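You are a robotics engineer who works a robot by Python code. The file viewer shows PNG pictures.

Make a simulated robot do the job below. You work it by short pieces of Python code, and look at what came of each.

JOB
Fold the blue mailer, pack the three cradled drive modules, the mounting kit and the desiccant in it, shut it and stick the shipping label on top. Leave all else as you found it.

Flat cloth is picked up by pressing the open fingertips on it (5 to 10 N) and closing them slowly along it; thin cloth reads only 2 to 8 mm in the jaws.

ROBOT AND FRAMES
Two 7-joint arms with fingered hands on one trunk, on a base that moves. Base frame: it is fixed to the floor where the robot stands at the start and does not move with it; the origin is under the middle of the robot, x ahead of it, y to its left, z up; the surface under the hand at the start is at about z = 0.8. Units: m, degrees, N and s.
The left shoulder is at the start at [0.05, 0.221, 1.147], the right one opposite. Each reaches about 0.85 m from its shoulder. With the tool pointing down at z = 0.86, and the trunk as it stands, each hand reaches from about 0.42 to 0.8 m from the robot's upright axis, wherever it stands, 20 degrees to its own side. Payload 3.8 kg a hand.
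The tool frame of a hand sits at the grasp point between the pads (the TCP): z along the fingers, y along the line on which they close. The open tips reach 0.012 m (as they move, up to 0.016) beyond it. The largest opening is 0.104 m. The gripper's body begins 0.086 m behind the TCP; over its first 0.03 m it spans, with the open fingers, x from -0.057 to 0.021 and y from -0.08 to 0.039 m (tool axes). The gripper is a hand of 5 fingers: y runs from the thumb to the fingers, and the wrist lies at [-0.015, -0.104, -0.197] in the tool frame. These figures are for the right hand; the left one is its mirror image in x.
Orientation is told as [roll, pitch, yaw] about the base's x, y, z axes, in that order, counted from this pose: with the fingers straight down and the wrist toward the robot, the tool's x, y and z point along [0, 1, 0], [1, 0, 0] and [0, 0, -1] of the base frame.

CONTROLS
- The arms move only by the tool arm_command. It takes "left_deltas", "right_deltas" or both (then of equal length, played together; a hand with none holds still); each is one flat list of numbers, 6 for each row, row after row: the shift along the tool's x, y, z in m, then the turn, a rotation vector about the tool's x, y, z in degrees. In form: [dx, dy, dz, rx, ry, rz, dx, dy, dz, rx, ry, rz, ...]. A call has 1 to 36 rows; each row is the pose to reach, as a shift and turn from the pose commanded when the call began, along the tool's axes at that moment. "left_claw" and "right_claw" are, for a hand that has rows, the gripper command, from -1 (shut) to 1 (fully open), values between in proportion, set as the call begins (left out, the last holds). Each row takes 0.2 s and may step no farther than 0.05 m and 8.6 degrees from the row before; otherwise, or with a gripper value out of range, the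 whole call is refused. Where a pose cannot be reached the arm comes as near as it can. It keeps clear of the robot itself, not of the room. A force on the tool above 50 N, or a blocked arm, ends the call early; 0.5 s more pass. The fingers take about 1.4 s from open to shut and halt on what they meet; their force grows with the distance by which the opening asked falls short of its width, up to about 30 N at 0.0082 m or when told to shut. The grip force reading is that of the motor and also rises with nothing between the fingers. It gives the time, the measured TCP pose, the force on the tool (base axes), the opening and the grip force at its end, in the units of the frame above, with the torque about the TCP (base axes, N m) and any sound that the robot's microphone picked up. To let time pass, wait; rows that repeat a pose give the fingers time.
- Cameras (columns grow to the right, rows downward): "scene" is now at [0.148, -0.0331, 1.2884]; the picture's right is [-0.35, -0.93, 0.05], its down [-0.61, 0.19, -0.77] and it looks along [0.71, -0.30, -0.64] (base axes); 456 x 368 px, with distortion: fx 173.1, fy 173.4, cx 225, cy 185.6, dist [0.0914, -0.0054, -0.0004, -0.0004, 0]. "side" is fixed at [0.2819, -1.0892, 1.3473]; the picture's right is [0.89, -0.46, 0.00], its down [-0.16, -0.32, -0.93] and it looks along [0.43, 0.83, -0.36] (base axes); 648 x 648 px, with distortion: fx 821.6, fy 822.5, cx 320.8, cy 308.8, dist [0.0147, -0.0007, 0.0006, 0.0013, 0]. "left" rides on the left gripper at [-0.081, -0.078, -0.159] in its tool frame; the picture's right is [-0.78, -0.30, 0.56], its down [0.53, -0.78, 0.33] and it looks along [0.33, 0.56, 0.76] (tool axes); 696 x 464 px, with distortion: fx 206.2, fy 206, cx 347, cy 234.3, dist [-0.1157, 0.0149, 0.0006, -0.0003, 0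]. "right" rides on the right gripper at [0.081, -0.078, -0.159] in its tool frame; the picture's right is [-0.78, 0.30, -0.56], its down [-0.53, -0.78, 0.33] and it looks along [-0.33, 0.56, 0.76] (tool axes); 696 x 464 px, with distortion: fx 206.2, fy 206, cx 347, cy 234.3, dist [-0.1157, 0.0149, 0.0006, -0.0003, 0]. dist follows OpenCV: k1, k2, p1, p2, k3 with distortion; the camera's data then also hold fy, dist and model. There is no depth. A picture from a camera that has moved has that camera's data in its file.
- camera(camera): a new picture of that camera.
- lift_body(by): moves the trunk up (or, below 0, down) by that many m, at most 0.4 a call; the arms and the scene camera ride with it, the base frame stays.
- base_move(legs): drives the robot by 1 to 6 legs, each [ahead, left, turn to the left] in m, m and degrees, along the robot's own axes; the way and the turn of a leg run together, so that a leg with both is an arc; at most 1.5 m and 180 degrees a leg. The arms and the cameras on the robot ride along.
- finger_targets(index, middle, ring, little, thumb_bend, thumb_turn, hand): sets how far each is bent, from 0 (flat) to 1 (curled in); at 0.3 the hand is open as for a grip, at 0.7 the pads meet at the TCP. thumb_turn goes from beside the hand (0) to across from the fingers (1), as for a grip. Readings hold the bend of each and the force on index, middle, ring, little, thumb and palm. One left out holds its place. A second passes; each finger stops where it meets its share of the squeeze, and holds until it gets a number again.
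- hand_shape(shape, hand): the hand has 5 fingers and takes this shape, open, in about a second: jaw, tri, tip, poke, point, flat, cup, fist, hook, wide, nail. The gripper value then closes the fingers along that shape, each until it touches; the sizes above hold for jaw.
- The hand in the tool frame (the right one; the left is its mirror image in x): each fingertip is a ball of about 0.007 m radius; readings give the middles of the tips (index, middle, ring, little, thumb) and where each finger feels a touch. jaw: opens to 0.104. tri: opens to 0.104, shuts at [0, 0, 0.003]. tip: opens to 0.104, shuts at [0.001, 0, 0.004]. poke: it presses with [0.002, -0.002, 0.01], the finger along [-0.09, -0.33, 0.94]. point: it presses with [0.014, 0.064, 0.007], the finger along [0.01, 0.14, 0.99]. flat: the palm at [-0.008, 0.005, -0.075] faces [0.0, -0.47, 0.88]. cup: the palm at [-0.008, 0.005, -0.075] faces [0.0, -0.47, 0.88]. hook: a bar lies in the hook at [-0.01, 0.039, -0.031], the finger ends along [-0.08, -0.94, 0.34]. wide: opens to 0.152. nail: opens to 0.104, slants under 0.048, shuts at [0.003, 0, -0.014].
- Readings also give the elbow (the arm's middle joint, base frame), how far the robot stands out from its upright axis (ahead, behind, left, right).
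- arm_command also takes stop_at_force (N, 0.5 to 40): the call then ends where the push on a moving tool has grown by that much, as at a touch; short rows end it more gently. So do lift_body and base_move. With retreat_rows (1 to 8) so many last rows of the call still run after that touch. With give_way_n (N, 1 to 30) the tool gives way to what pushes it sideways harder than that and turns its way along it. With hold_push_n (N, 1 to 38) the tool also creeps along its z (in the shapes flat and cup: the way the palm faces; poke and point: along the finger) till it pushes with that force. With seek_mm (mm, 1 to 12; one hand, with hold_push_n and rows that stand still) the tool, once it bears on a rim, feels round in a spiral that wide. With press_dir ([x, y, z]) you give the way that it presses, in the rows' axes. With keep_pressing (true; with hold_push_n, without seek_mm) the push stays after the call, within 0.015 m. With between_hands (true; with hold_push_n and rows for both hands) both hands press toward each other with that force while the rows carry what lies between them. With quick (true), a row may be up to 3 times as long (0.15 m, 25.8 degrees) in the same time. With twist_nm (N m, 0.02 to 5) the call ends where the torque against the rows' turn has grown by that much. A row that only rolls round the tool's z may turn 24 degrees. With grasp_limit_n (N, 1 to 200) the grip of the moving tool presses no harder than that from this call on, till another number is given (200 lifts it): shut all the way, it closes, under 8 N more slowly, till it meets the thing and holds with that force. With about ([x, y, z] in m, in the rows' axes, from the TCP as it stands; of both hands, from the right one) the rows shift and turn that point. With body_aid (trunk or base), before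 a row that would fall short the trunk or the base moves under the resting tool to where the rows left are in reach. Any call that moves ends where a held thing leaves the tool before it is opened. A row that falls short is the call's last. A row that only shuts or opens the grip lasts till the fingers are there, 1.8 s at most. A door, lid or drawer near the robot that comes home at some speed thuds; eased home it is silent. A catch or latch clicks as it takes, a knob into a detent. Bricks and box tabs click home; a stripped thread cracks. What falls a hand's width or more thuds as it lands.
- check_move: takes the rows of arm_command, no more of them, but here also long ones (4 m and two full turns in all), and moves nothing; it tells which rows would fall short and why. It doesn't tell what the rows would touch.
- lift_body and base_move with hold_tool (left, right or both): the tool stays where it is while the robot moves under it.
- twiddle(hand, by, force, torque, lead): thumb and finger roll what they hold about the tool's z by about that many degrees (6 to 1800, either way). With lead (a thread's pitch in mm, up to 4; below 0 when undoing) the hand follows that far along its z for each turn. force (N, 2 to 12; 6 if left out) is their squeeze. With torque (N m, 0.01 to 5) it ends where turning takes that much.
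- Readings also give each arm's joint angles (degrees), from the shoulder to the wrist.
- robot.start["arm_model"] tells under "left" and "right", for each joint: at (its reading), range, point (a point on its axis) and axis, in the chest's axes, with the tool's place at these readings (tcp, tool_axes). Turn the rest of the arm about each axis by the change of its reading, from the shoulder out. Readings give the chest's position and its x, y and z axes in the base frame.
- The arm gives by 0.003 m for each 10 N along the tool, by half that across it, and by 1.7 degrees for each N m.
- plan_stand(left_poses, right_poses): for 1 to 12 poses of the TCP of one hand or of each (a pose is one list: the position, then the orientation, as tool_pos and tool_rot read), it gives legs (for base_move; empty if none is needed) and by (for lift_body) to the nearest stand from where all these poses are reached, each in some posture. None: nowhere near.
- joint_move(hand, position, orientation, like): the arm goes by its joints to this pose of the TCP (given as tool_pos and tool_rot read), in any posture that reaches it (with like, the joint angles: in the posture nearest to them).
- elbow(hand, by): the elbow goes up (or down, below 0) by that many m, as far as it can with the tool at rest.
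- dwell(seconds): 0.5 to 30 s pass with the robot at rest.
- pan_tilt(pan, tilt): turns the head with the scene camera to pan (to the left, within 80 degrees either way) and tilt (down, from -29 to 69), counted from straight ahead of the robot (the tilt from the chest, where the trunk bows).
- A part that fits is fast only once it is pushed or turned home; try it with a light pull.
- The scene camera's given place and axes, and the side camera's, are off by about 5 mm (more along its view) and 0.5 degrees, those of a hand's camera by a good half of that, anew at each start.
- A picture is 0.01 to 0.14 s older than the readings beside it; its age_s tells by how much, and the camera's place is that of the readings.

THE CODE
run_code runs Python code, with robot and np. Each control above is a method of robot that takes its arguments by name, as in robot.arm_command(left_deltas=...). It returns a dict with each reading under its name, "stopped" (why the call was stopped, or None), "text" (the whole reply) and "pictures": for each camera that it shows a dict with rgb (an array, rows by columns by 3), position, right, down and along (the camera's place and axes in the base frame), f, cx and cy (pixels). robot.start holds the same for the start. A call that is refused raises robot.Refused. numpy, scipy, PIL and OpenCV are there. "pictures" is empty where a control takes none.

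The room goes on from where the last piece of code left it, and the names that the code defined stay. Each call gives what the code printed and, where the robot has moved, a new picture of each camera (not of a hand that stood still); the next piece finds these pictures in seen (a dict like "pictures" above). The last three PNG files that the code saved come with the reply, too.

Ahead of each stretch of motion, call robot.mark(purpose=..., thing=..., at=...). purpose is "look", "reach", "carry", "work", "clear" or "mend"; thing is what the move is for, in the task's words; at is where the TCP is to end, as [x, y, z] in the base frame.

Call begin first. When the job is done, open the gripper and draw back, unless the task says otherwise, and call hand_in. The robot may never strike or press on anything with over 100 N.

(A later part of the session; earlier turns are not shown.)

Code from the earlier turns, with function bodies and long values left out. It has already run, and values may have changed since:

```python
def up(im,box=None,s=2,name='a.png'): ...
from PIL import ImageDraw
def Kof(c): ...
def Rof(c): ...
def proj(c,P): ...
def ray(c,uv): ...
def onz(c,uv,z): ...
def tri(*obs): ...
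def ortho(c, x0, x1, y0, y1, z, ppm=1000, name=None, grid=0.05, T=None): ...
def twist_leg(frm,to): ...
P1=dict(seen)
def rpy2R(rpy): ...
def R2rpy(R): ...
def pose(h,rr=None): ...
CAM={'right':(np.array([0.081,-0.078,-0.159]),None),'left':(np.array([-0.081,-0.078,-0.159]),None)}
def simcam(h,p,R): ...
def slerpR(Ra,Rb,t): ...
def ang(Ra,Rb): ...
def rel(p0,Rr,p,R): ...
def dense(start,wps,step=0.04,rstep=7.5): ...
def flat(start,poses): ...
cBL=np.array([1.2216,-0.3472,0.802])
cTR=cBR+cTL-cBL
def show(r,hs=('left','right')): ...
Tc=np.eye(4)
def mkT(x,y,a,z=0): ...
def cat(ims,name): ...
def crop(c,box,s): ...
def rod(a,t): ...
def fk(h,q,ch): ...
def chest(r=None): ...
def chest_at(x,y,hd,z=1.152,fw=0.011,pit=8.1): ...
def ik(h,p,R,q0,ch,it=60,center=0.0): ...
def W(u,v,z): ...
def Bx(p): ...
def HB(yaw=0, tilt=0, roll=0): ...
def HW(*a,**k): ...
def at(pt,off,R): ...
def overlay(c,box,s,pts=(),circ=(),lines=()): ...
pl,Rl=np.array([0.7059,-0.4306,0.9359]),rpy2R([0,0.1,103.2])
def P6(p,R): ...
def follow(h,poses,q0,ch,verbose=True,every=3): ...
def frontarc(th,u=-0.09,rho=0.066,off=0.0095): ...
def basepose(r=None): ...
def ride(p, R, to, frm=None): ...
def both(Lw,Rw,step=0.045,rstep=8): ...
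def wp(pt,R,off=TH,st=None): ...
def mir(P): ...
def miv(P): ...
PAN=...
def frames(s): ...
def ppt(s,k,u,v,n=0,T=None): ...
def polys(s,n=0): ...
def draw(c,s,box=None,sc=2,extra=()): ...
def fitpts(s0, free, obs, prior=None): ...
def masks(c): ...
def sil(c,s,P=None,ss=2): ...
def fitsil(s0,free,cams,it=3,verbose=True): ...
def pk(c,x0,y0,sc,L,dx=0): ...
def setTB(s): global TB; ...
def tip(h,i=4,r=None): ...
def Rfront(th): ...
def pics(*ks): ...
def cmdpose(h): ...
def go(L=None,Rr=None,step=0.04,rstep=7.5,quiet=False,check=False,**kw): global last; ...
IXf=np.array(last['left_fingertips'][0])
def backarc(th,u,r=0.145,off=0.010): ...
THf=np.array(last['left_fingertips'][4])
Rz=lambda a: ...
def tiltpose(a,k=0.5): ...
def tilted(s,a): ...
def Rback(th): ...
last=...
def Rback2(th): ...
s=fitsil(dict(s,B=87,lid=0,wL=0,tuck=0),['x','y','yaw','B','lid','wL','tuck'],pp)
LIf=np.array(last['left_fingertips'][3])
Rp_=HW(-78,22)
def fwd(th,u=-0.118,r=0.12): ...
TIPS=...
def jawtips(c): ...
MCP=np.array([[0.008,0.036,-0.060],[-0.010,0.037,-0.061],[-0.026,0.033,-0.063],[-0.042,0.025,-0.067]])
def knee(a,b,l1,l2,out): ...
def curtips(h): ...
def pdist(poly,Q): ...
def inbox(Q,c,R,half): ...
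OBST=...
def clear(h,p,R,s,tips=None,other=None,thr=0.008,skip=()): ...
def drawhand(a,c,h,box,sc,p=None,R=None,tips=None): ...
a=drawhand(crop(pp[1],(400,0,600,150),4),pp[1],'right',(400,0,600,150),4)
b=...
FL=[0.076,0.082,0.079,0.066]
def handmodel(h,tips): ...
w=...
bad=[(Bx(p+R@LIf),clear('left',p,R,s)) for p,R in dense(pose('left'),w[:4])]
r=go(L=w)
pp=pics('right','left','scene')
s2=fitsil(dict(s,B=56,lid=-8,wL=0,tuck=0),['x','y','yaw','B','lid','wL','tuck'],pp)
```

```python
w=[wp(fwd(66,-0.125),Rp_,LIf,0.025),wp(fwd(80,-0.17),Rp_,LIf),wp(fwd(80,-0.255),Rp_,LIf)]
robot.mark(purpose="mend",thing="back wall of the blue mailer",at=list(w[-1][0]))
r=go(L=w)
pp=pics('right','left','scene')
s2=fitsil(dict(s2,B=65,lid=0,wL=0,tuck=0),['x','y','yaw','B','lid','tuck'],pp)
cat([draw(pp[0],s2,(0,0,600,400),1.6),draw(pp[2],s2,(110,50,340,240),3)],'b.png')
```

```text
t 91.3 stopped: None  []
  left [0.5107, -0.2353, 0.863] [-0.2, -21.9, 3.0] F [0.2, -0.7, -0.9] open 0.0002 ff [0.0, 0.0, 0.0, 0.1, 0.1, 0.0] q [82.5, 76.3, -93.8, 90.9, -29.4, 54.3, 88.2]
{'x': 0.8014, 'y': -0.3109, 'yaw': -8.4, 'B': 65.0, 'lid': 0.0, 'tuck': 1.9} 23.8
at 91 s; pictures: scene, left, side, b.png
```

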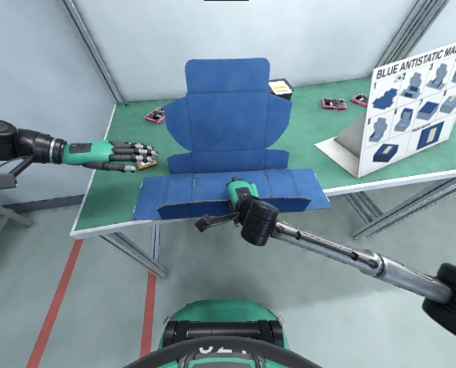

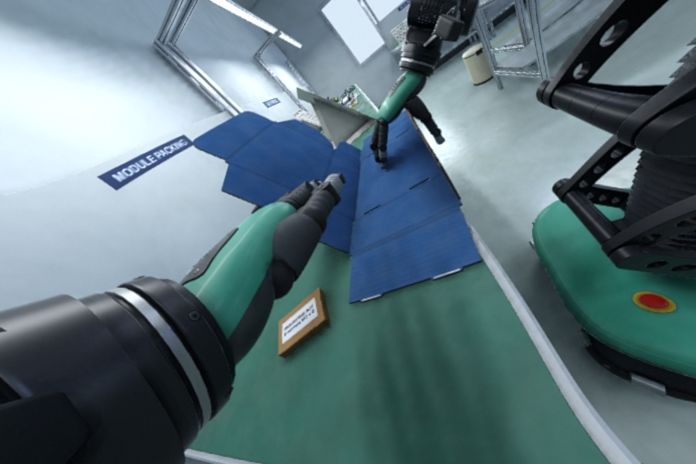

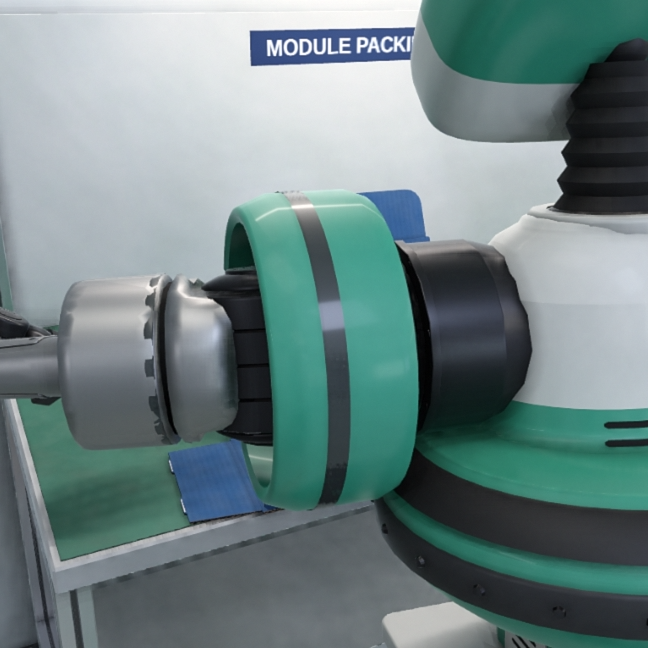

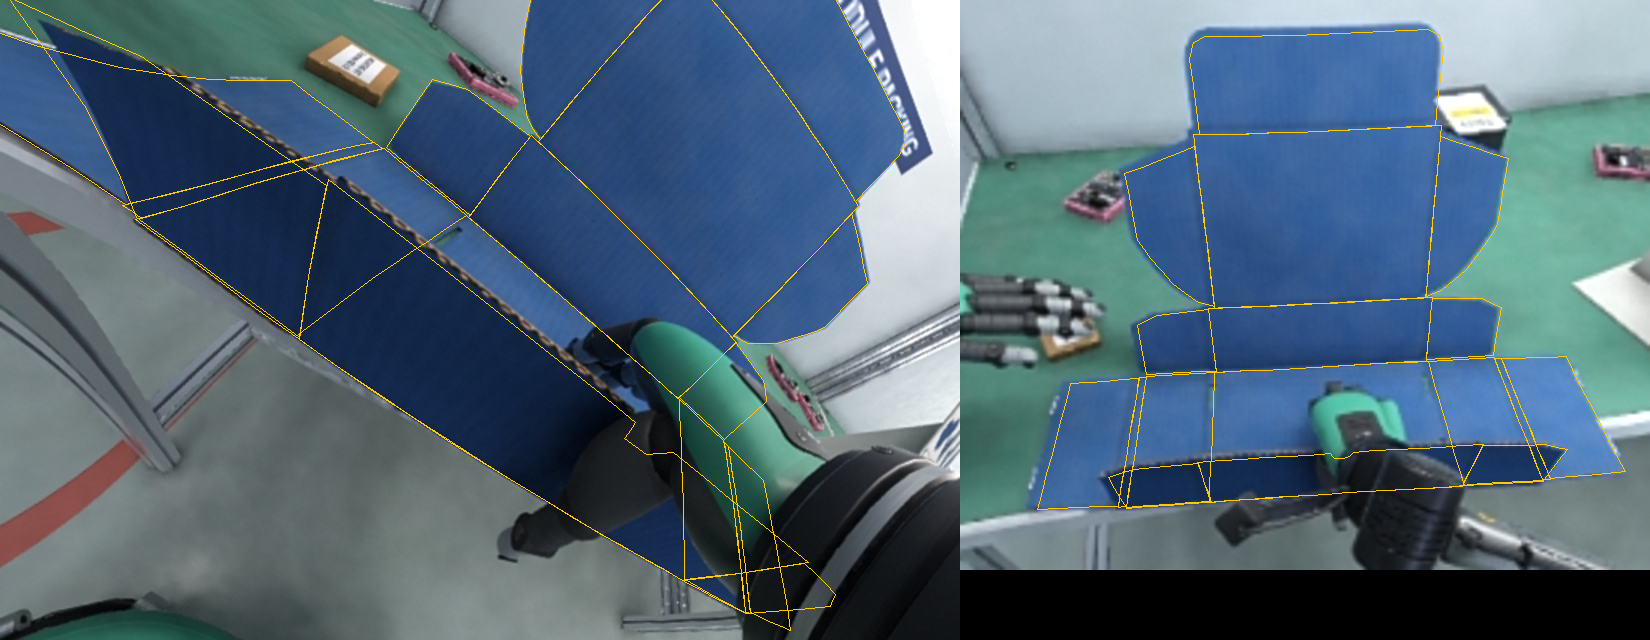

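```python
s=dict(s2,tuck=0);setTB(s)
w=[wp(W(-0.265,0.165,0.098),Rback2(60),THf),wp(backarc(55,-0.2,0.122),Rback2(60),THf),wp(backarc(58,-0.108,0.122),Rback2(62),THf,0.035)]
bad=[(Bx(p+R@THf),clear('left',p,R,s)) for p,R in dense(pose('left'),w)];print([b for b in bad if b[1]])
w+=[wp(backarc(t,-0.108,rr),Rback2(t),THf,0.028) for t,rr in ((70,0.122),(82,0.122),(94,0.122),(106,0.121),(116,0.12),(124,0.119),(129.5,0.118))]
robot.mark(purpose="mend",thing="back wall of the blue mailer",at=list(w[-1][0]))
print(go(L=w,check=True))
```

```text
[]
CHECK 17 rows: left hand would fall short: row 5 (row 5: the arm is stretched; short by 0.009 m and 0.0 degrees; another posture of the arm reaches the last pose; with body_aid the robot looks for a place from which the rows are in reach)
left fingertips at the last pose, as now bent (base frame): [[0.746, -0.241, 0.889], [0.757, -0.219, 0.887], [0.747, -0.197, 0.89], [0.722, -0.175, 0.892], [0.702, -0.27, 0.901]]
False
at 92 s; pictures: scene, side
```

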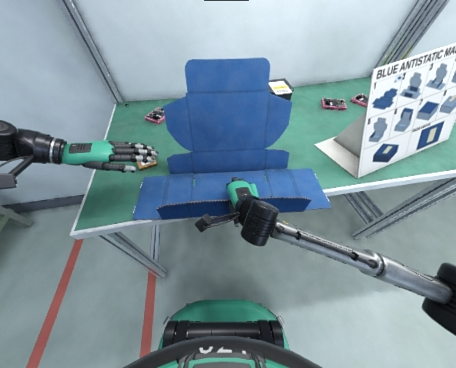

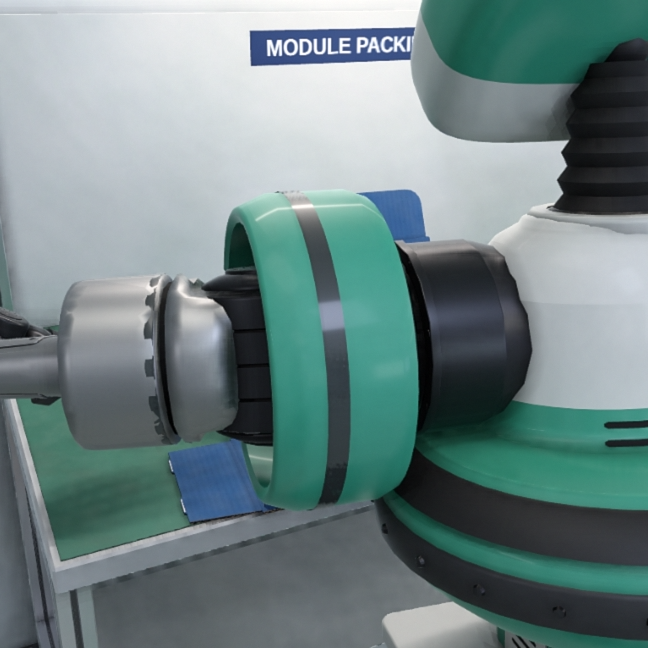

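```python
Ra=HW(-66,23)
w=[wp(W(-0.255,0.115,0.098),Ra,THf),wp(backarc(59,-0.19,0.118),Ra,THf),wp(backarc(59,-0.108,0.12),HW(-72,23),THf,0.035)]
bad=[(Bx(p+R@THf),clear('left',p,R,s)) for p,R in dense(pose('left'),w)];print([b for b in bad if b[1]])
w+=[wp(backarc(t,-0.108,rr),Rback2(t),THf,0.028) for t,rr in ((70,0.122),(82,0.122),(94,0.122),(106,0.121),(116,0.12),(124,0.119),(129.5,0.118))]
if min([c[2] for b in bad for c in b[1]]+[99])>1:
    robot.mark(purpose="mend",thing="back wall of the blue mailer",at=list(w[-1][0]))
    r=go(L=w)
    pp=pics('right','left','scene')
    s2=fitsil(dict(s,B=123,lid=9,wL=0,F=95),['x','y','yaw','B','lid'],pp)
    draw(pp[1],s2).save('c.png');draw(pp[0],s2).save('b.png')
```

```text
[]
t 95.1 stopped: None  []
  left [0.6595, -0.2301, 0.8397] [-0.1, -15.8, 0.8] F [0.1, 0.5, 1.3] open 0.0002 ff [0.1, 0.1, 0.0, 0.0, 1.8, 0.0] q [93.3, 55.8, -107.3, 92.1, -37.8, 37.5, 104.2]
{'x': 0.8014, 'y': -0.3124, 'yaw': -9.3, 'B': 123.0, 'lid': 5.2} 15.94
at 95 s; pictures: scene, left, side, c.png, b.png
```

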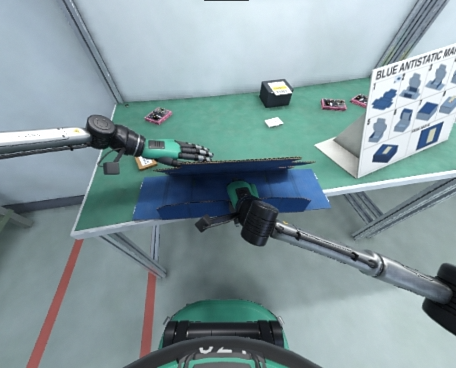

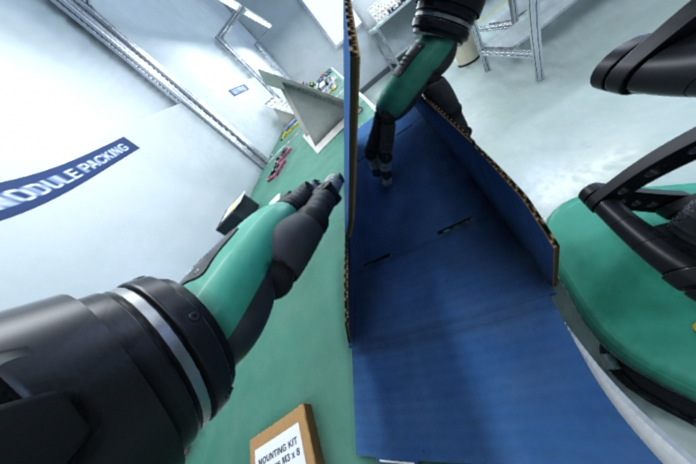

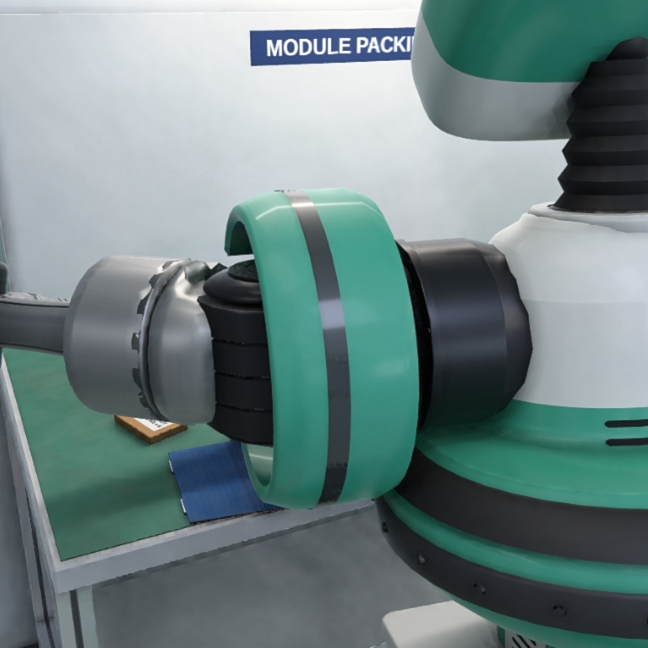

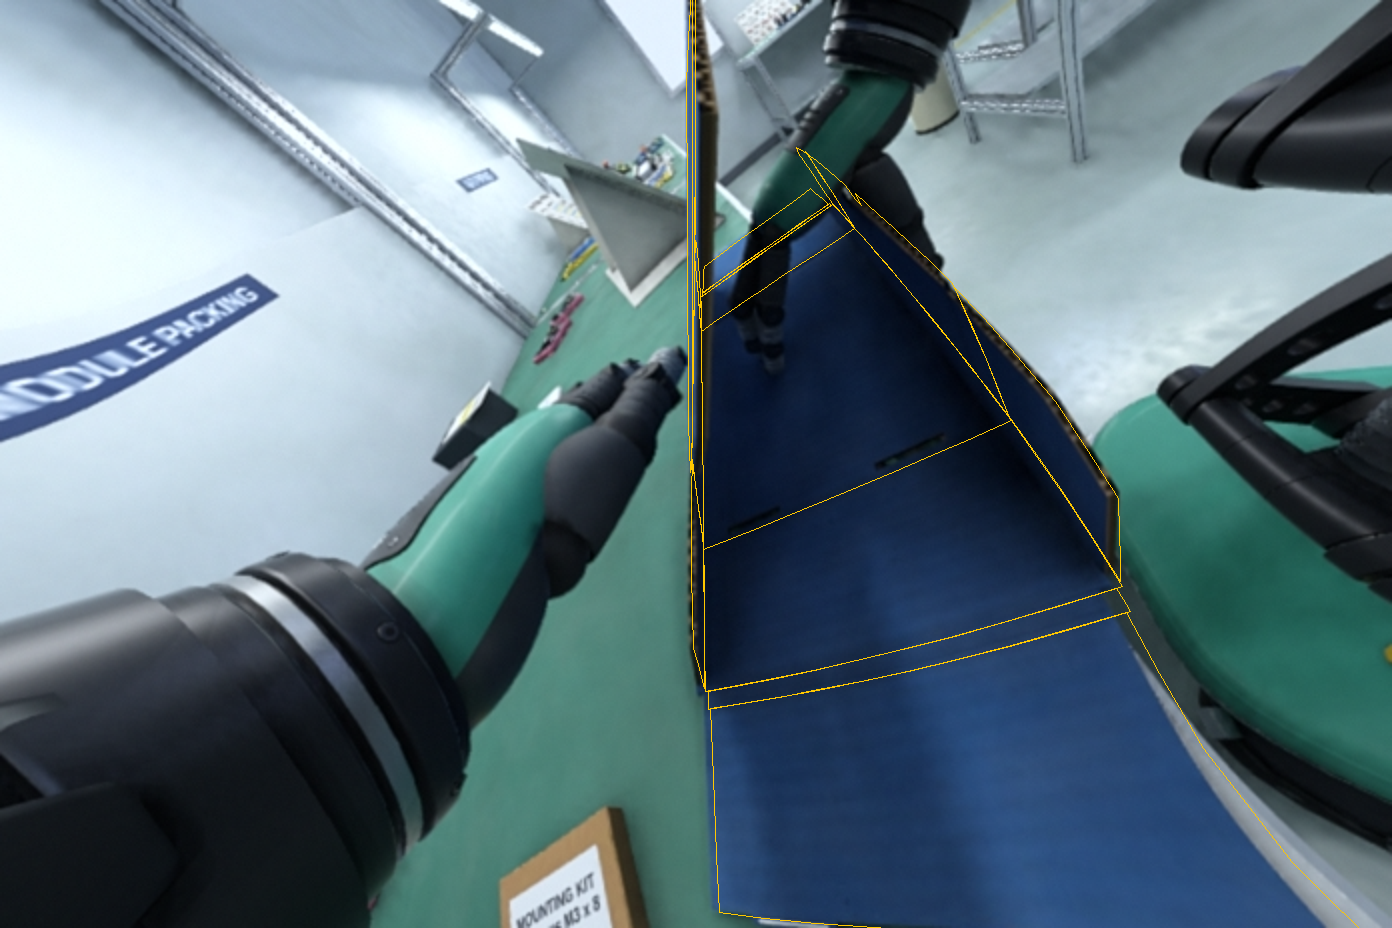

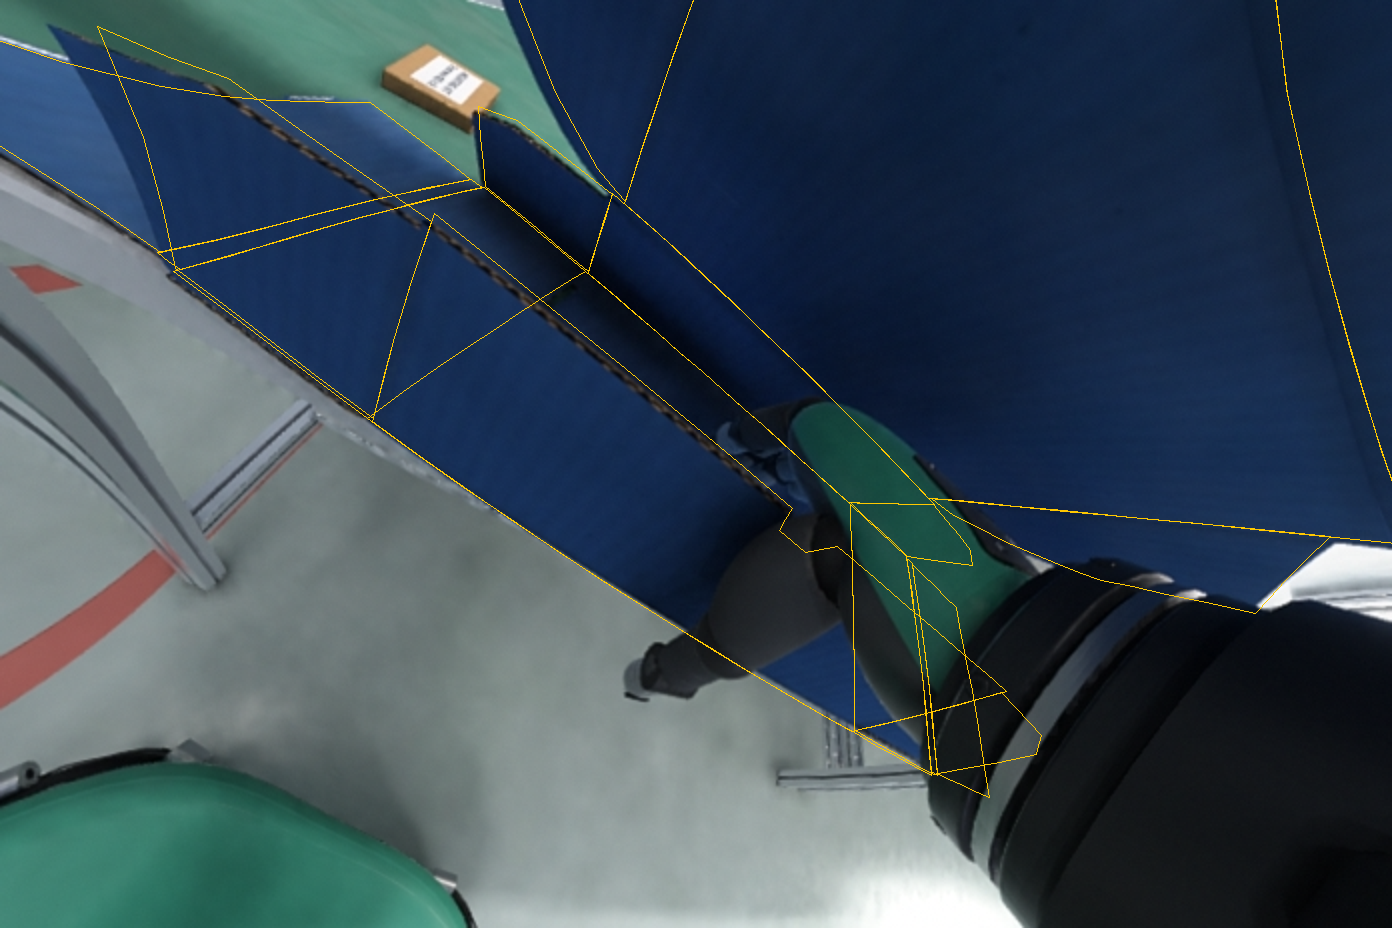

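```python
w=[wp(backarc(t,-0.108,rr),Rback2(t),THf,0.025) for t,rr in ((117,0.119),(104,0.12),(92,0.121),(82,0.122))]+[wp(backarc(77,-0.18,0.122),Rback2(78),THf,0.035)]
robot.mark(purpose="clear",thing="back wall of the blue mailer",at=list(w[-1][0]))
r=go(L=w)
pp=pics('right','left','scene')
s=fitsil(dict(s2,B=87,lid=1,wL=0,F=93),['x','y','yaw','B','lid','tuck','F'],pp)
draw(pp[1],s).save('c.png');cat([draw(pp[0],s,(0,0,600,400),1.6),draw(pp[2],s,(110,50,340,240),3)],'b.png')
```

```text
t 97.8 stopped: None  []
  left [0.6053, -0.1202, 0.8589] [0.4, -21.0, 4.2] F [0.7, 0.2, 0.7] open 0.0002 ff [0.0, 0.0, 0.1, 0.0, 0.0, 0.0] q [86.7, 47.2, -96.2, 60.2, -27.4, 55.8, 90.7]
{'x': 0.8006, 'y': -0.3116, 'yaw': -8.9, 'B': 85.5, 'lid': 1.8, 'tuck': -0.4, 'F': 95.6} 19.18
at 98 s; pictures: scene, left, side, c.png, b.png
```

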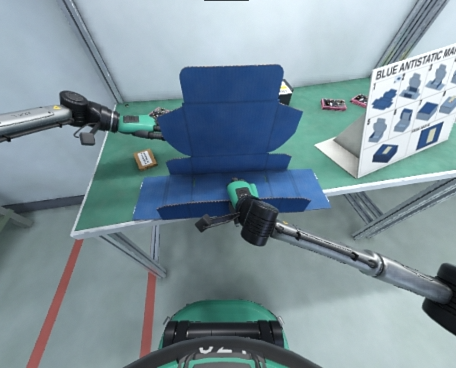

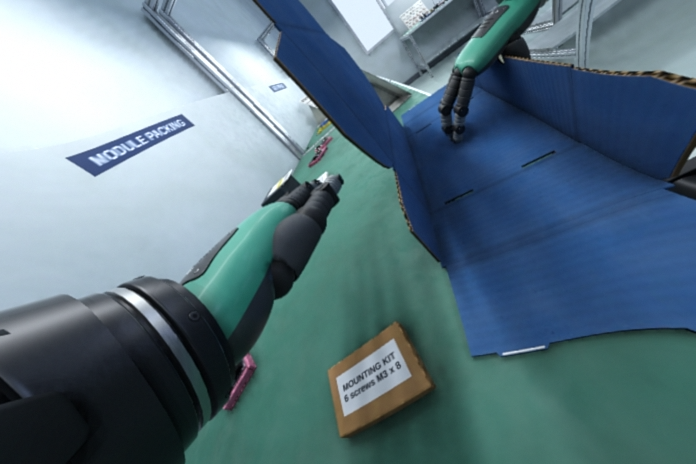

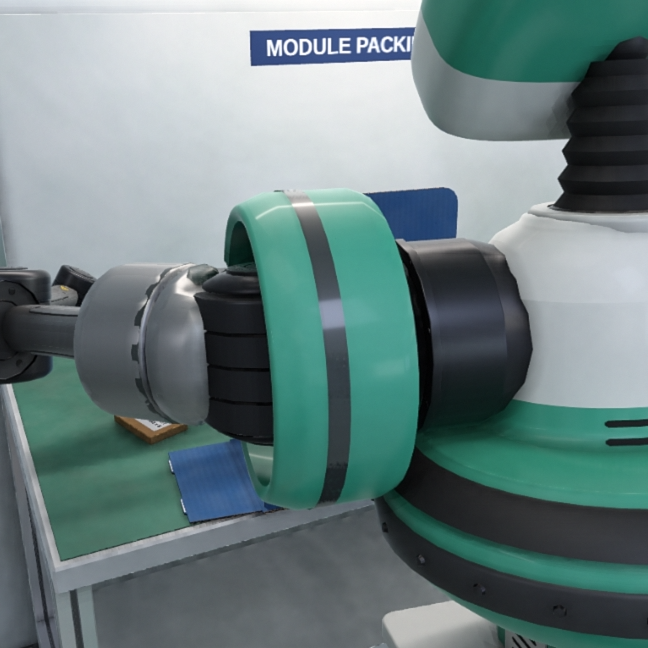

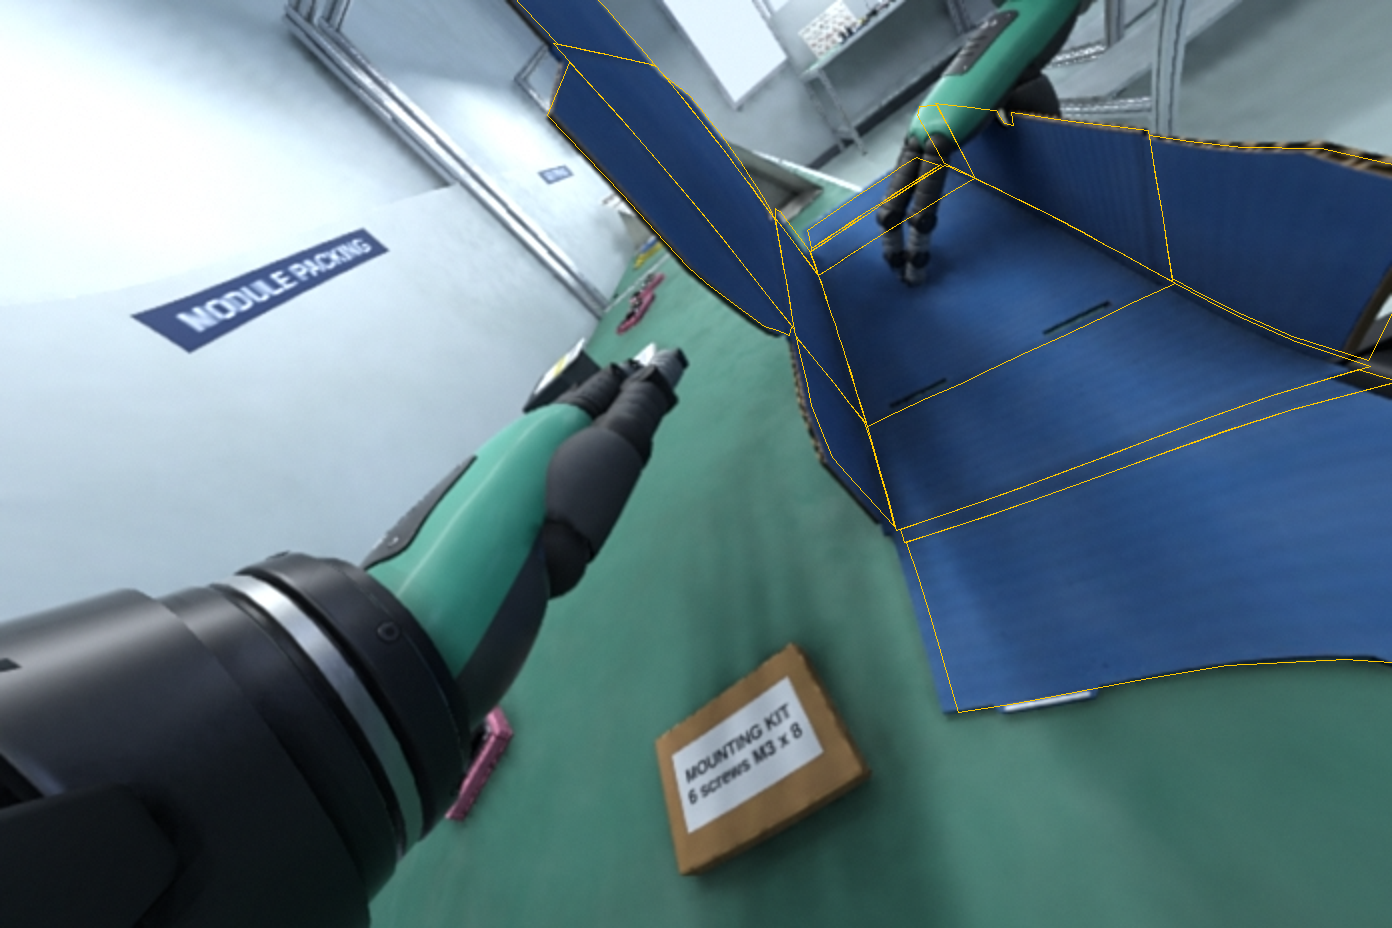

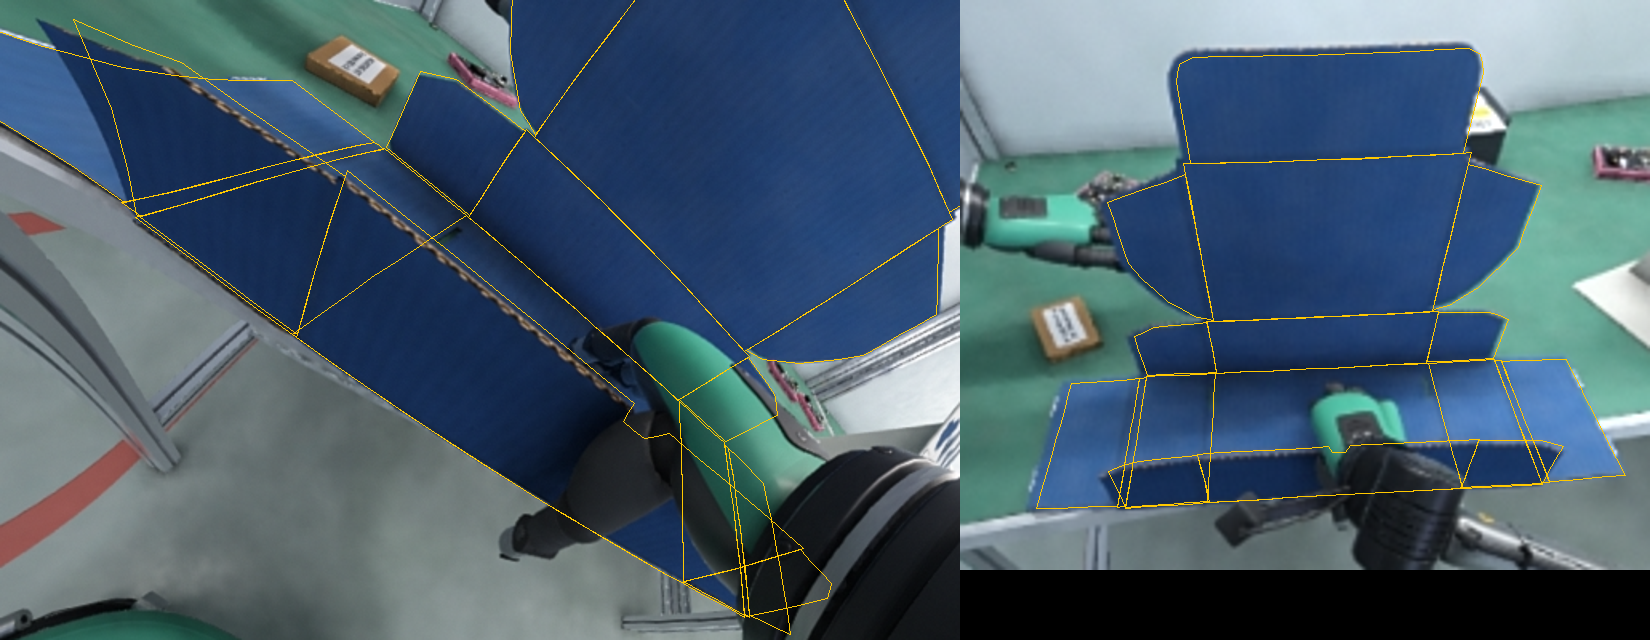

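```python
s.update(tuck=0,F=90);setTB(s)
OPEN=np.array(TIPS['open'],float)
def side_sign(k):  # outer face is -z of the panel
    return -1
def touchpose(h,k,s,uv,R,tips,ref=0,parts=None,gap=0.0):
    # fingertip 'ref' over panel point uv (flat coords), hand pushed along the normal from the outer side till it touches
    Rk,tk=frames(s)[k];n,P,rad=handmodel(h,tips);t=np.array(tips[ref],float)*([-1,1,1] if h=='left' else 1)
    sel=np.array([parts is None or any(x.startswith(q) for q in parts) for x in n])
    for d in np.arange(0.05,-0.03,-0.0005):
        p=Rk@np.array([uv[0],uv[1],-d])+tk-R@t
        dd=pdist(PAN[k][3],((P@R.T+p)-tk)@Rk)-rad
        if dd[sel].min()<=gap: return p,R
    raise RuntimeError('no touch')
FING=('index','middle','ring','little')
def earBL(phi): 
    R=HW(-84+max(0,phi-40)*0.36,0)
    return touchpose('left','eBL',dict(s,eBL=phi),(-0.125-0.064-0.004*min(1,phi/90),0.084+0.04),R,OPEN,0,FING)
for phi in (-12,0,20,40,60,80,100,115,124):
    p,R=earBL(phi);print(phi,Bx(p+R@(OPEN[0]*[-1,1,1])),clear('left',p,R,dict(s,eBL=max(phi,0)),OPEN))
p,R=pose('left');print(Bx(p+R@(OPEN[0]*[-1,1,1])),Bx(p+R@(OPEN[4]*[-1,1,1])),clear('left',p,R,s,OPEN))
print(go(L=[earBL(x) for x in (-12,0,20,40,60,80,100,115,124)],check=True))
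```

```text
-12 [-0.1845  0.1125  0.0394] []
0 [-0.189   0.0996  0.0404] [('eBL', 'index', 0)]
20 [-0.1899  0.0758  0.0423] [('eBL', 'index', 0)]
40 [-0.1825  0.0534  0.044 ] [('eBL', 'index', 0)]
60 [-0.167   0.0346  0.0455] [('eBL', 'index', 0)]
80 [-0.1456  0.0224  0.0465] [('eBL', 'index', 0)]
100 [-0.1216  0.0189  0.0467] [('eBL', 'middle', 0)]
115 [-0.1058  0.0213  0.0466] [('eBL', 'middle', 0)]
124 [-0.0969  0.0242  0.0463] [('eBL', 'middle', 0)]
[-0.1674  0.1656  0.0768] [-0.2755  0.1466  0.0359] []
CHECK 11 rows: every row is in reach
left fingertips at the last pose, as now bent (base frame): [[0.747, -0.26, 0.873], [0.745, -0.235, 0.868], [0.728, -0.22, 0.873], [0.696, -0.212, 0.882], [0.724, -0.304, 0.896]]
True
at 100 s; pictures: scene, side
```

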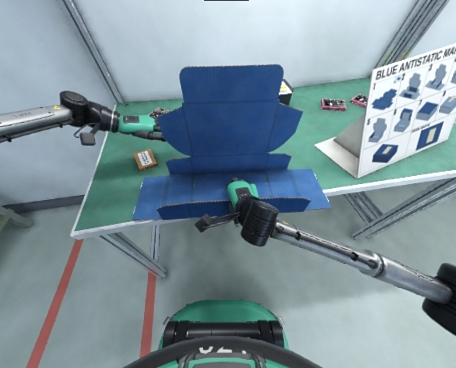

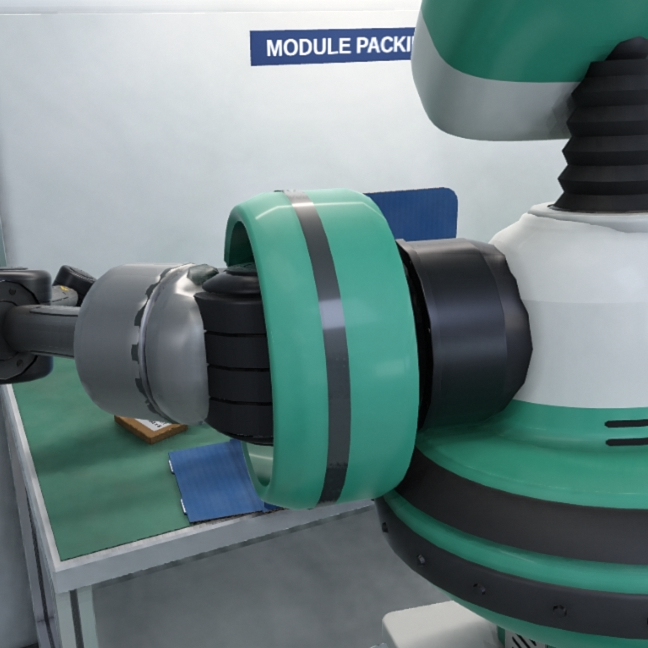

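```python
w=[earBL(x)+(0.025,) for x in (-12,0,20,40,60,80,100,113,123)]
robot.mark(purpose="work",thing="back left ear of the blue mailer",at=list(w[-1][0]))
last=robot.hand_shape(shape='jaw',hand='left');print(last['left_fingertips'],last['left_finger forces'])
r=go(L=w,left_claw=1);print(last.get('left_touch'))
pp=pics('right','left','scene')
s2=dict(s,eBL=123)
draw(pp[1],s2).save('c.png');cat([draw(pp[0],s2,(0,0,600,400),1.6),draw(pp[2],s2,(110,50,340,240),3)],'b.png')
```

```text
[[-0.0073, 0.0624, 0.0014], [0.0106, 0.0637, 0.0032], [0.0282, 0.0646, -0.0022], [0.0435, 0.0587, -0.0215], [-0.0088, -0.0525, 0.0044]] [0.0, 0.0, 0.1, 0.1, 0.0, 0.0]
t 106.2 stopped: None  []
  left [0.6534, -0.2938, 0.8491] [0.1, -0.1, 26.9] F [-1.2, -0.7, 0.1] open 0.1035 ff [0.0, 1.0, 0.0, 0.0, 0.1, 0.0] q [19.8, 19.3, -11.0, 119.7, -138.1, 91.3, 157.9]
[None, [0.0109, 0.0727, -0.0125], None, None, None]
at 106 s; pictures: scene, left, side, c.png, b.png
```

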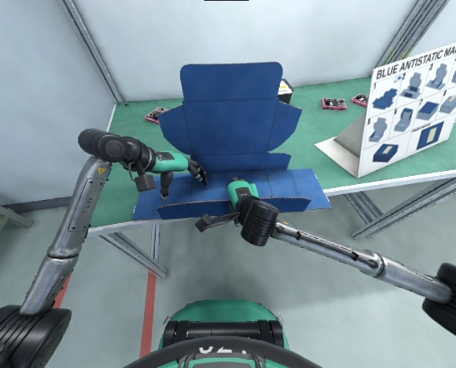

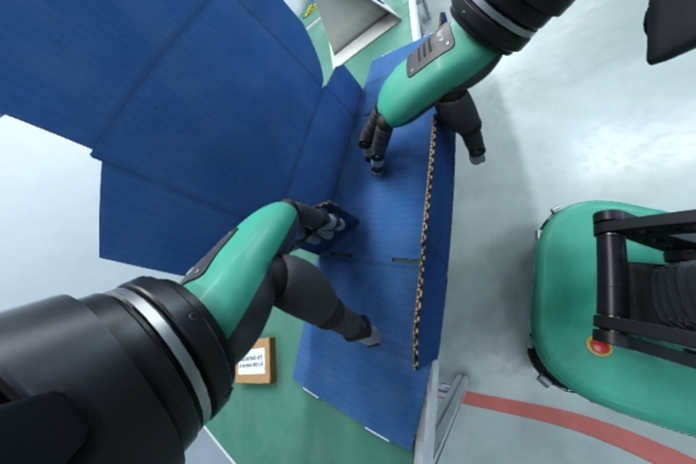

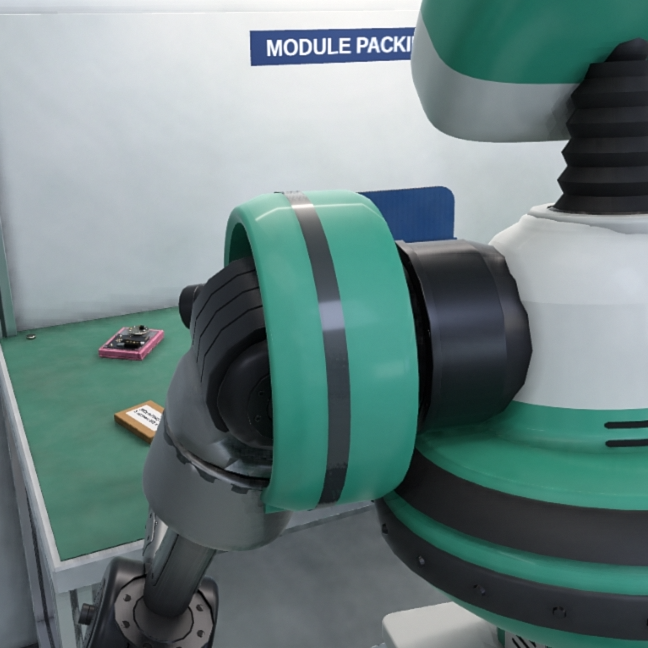

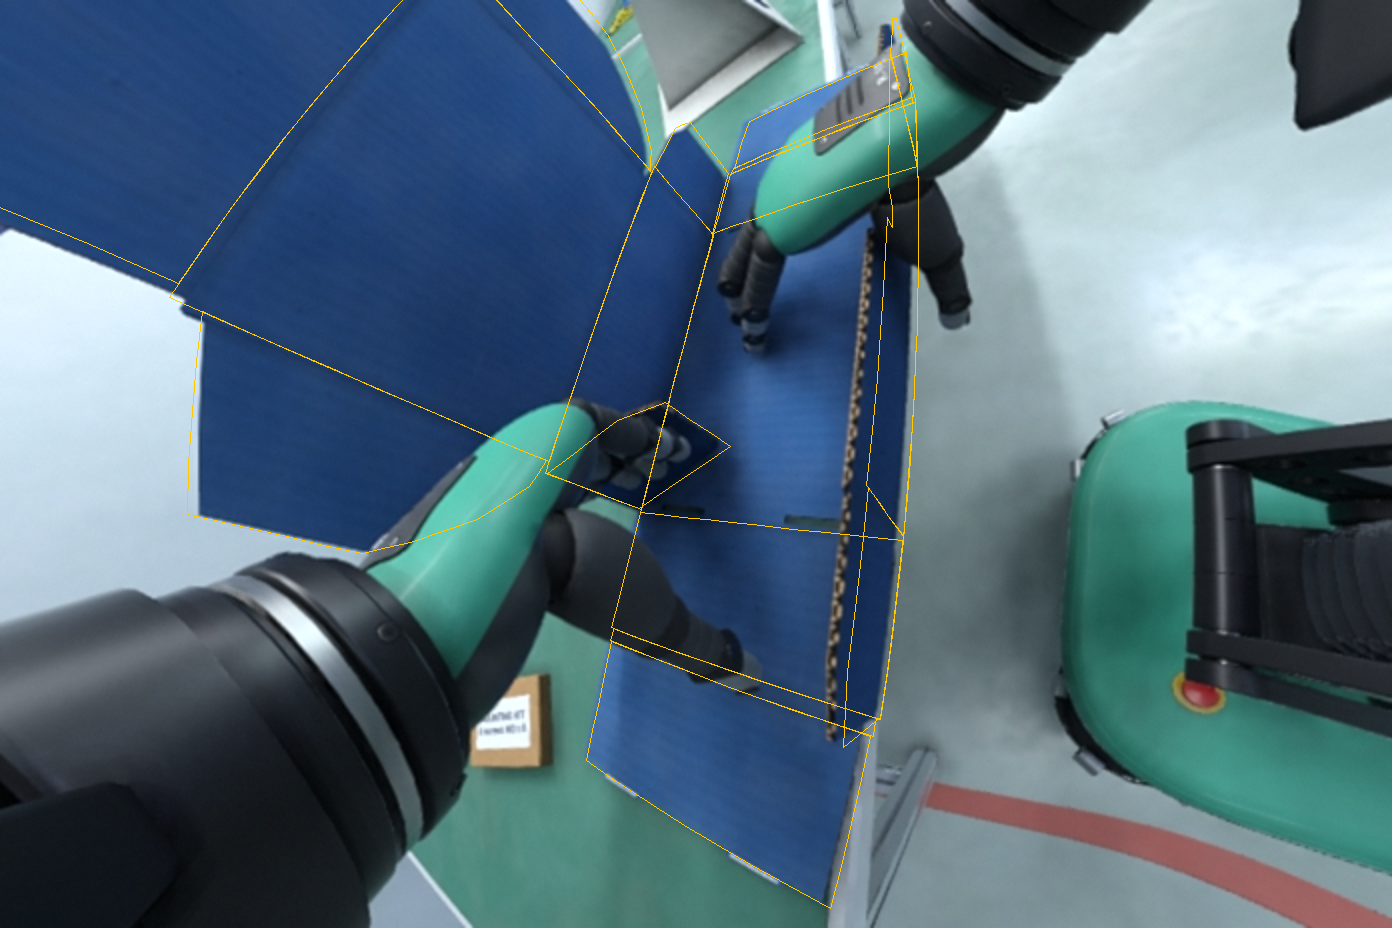

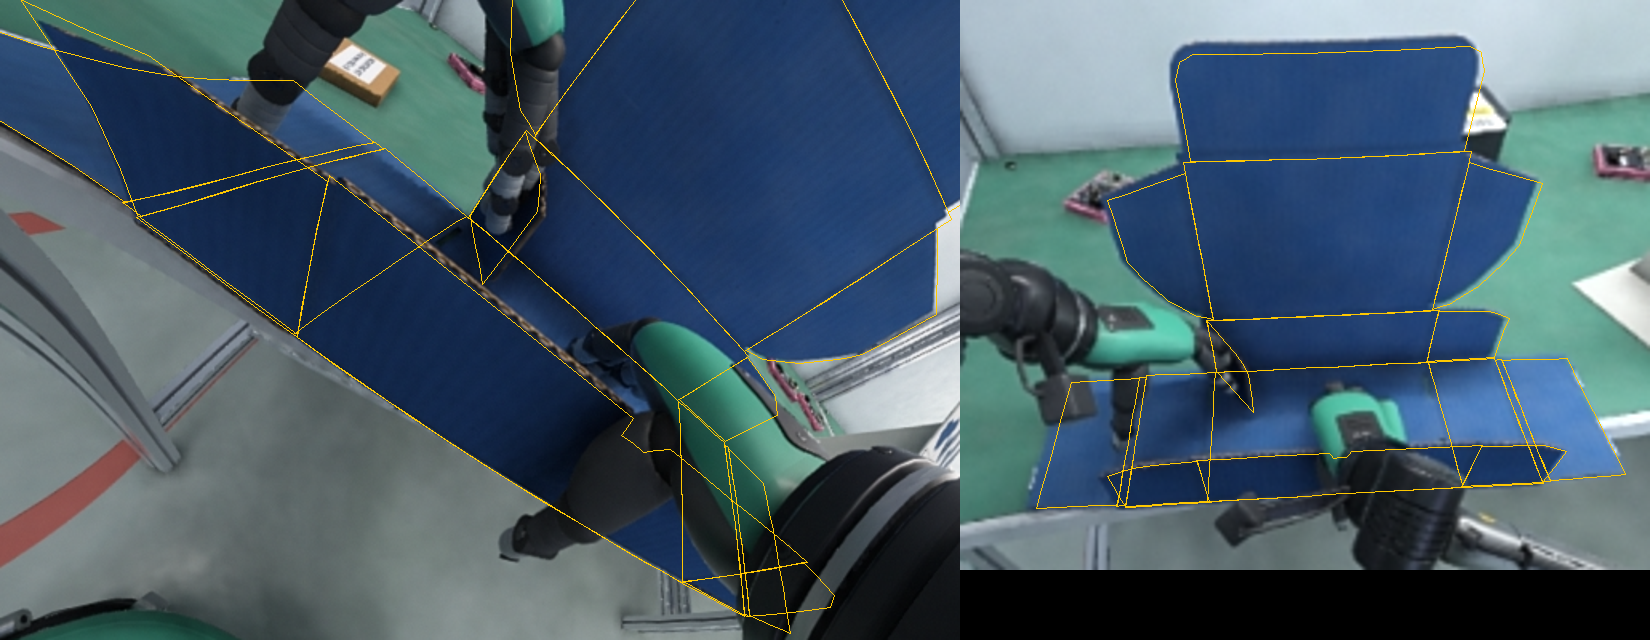

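```python
Rpn=HW(-82,0)
w=[earBL(x)+(0.025,) for x in (105,88)]+[(W(-0.222,-0.012,0.04),Rpn,0.025)]
robot.mark(purpose="reach",thing="left side panel of the blue mailer",at=list(W(-0.222,-0.012,0.015)))
r=go(L=w)
pp=pics('right','left','scene')
s2=dict(s,eBL=85)
draw(pp[1],s2).save('c.png');cat([draw(pp[0],s2,(150,0,450,250),3),draw(pp[2],s2,(150,120,260,230),6)],'b.png')
```

```text
t 107.9 stopped: None  []
  left [0.5792, -0.2874, 0.8397] [-0.1, -0.1, -0.8] F [-0.6, -0.8, 0.2] open 0.1036 ff [0.0, 0.1, 0.1, 0.0, 0.0, 0.0] q [22.6, 28.5, -4.1, 108.7, -113.6, 98.8, 126.9]
at 108 s; pictures: scene, left, side, c.png, b.png
```

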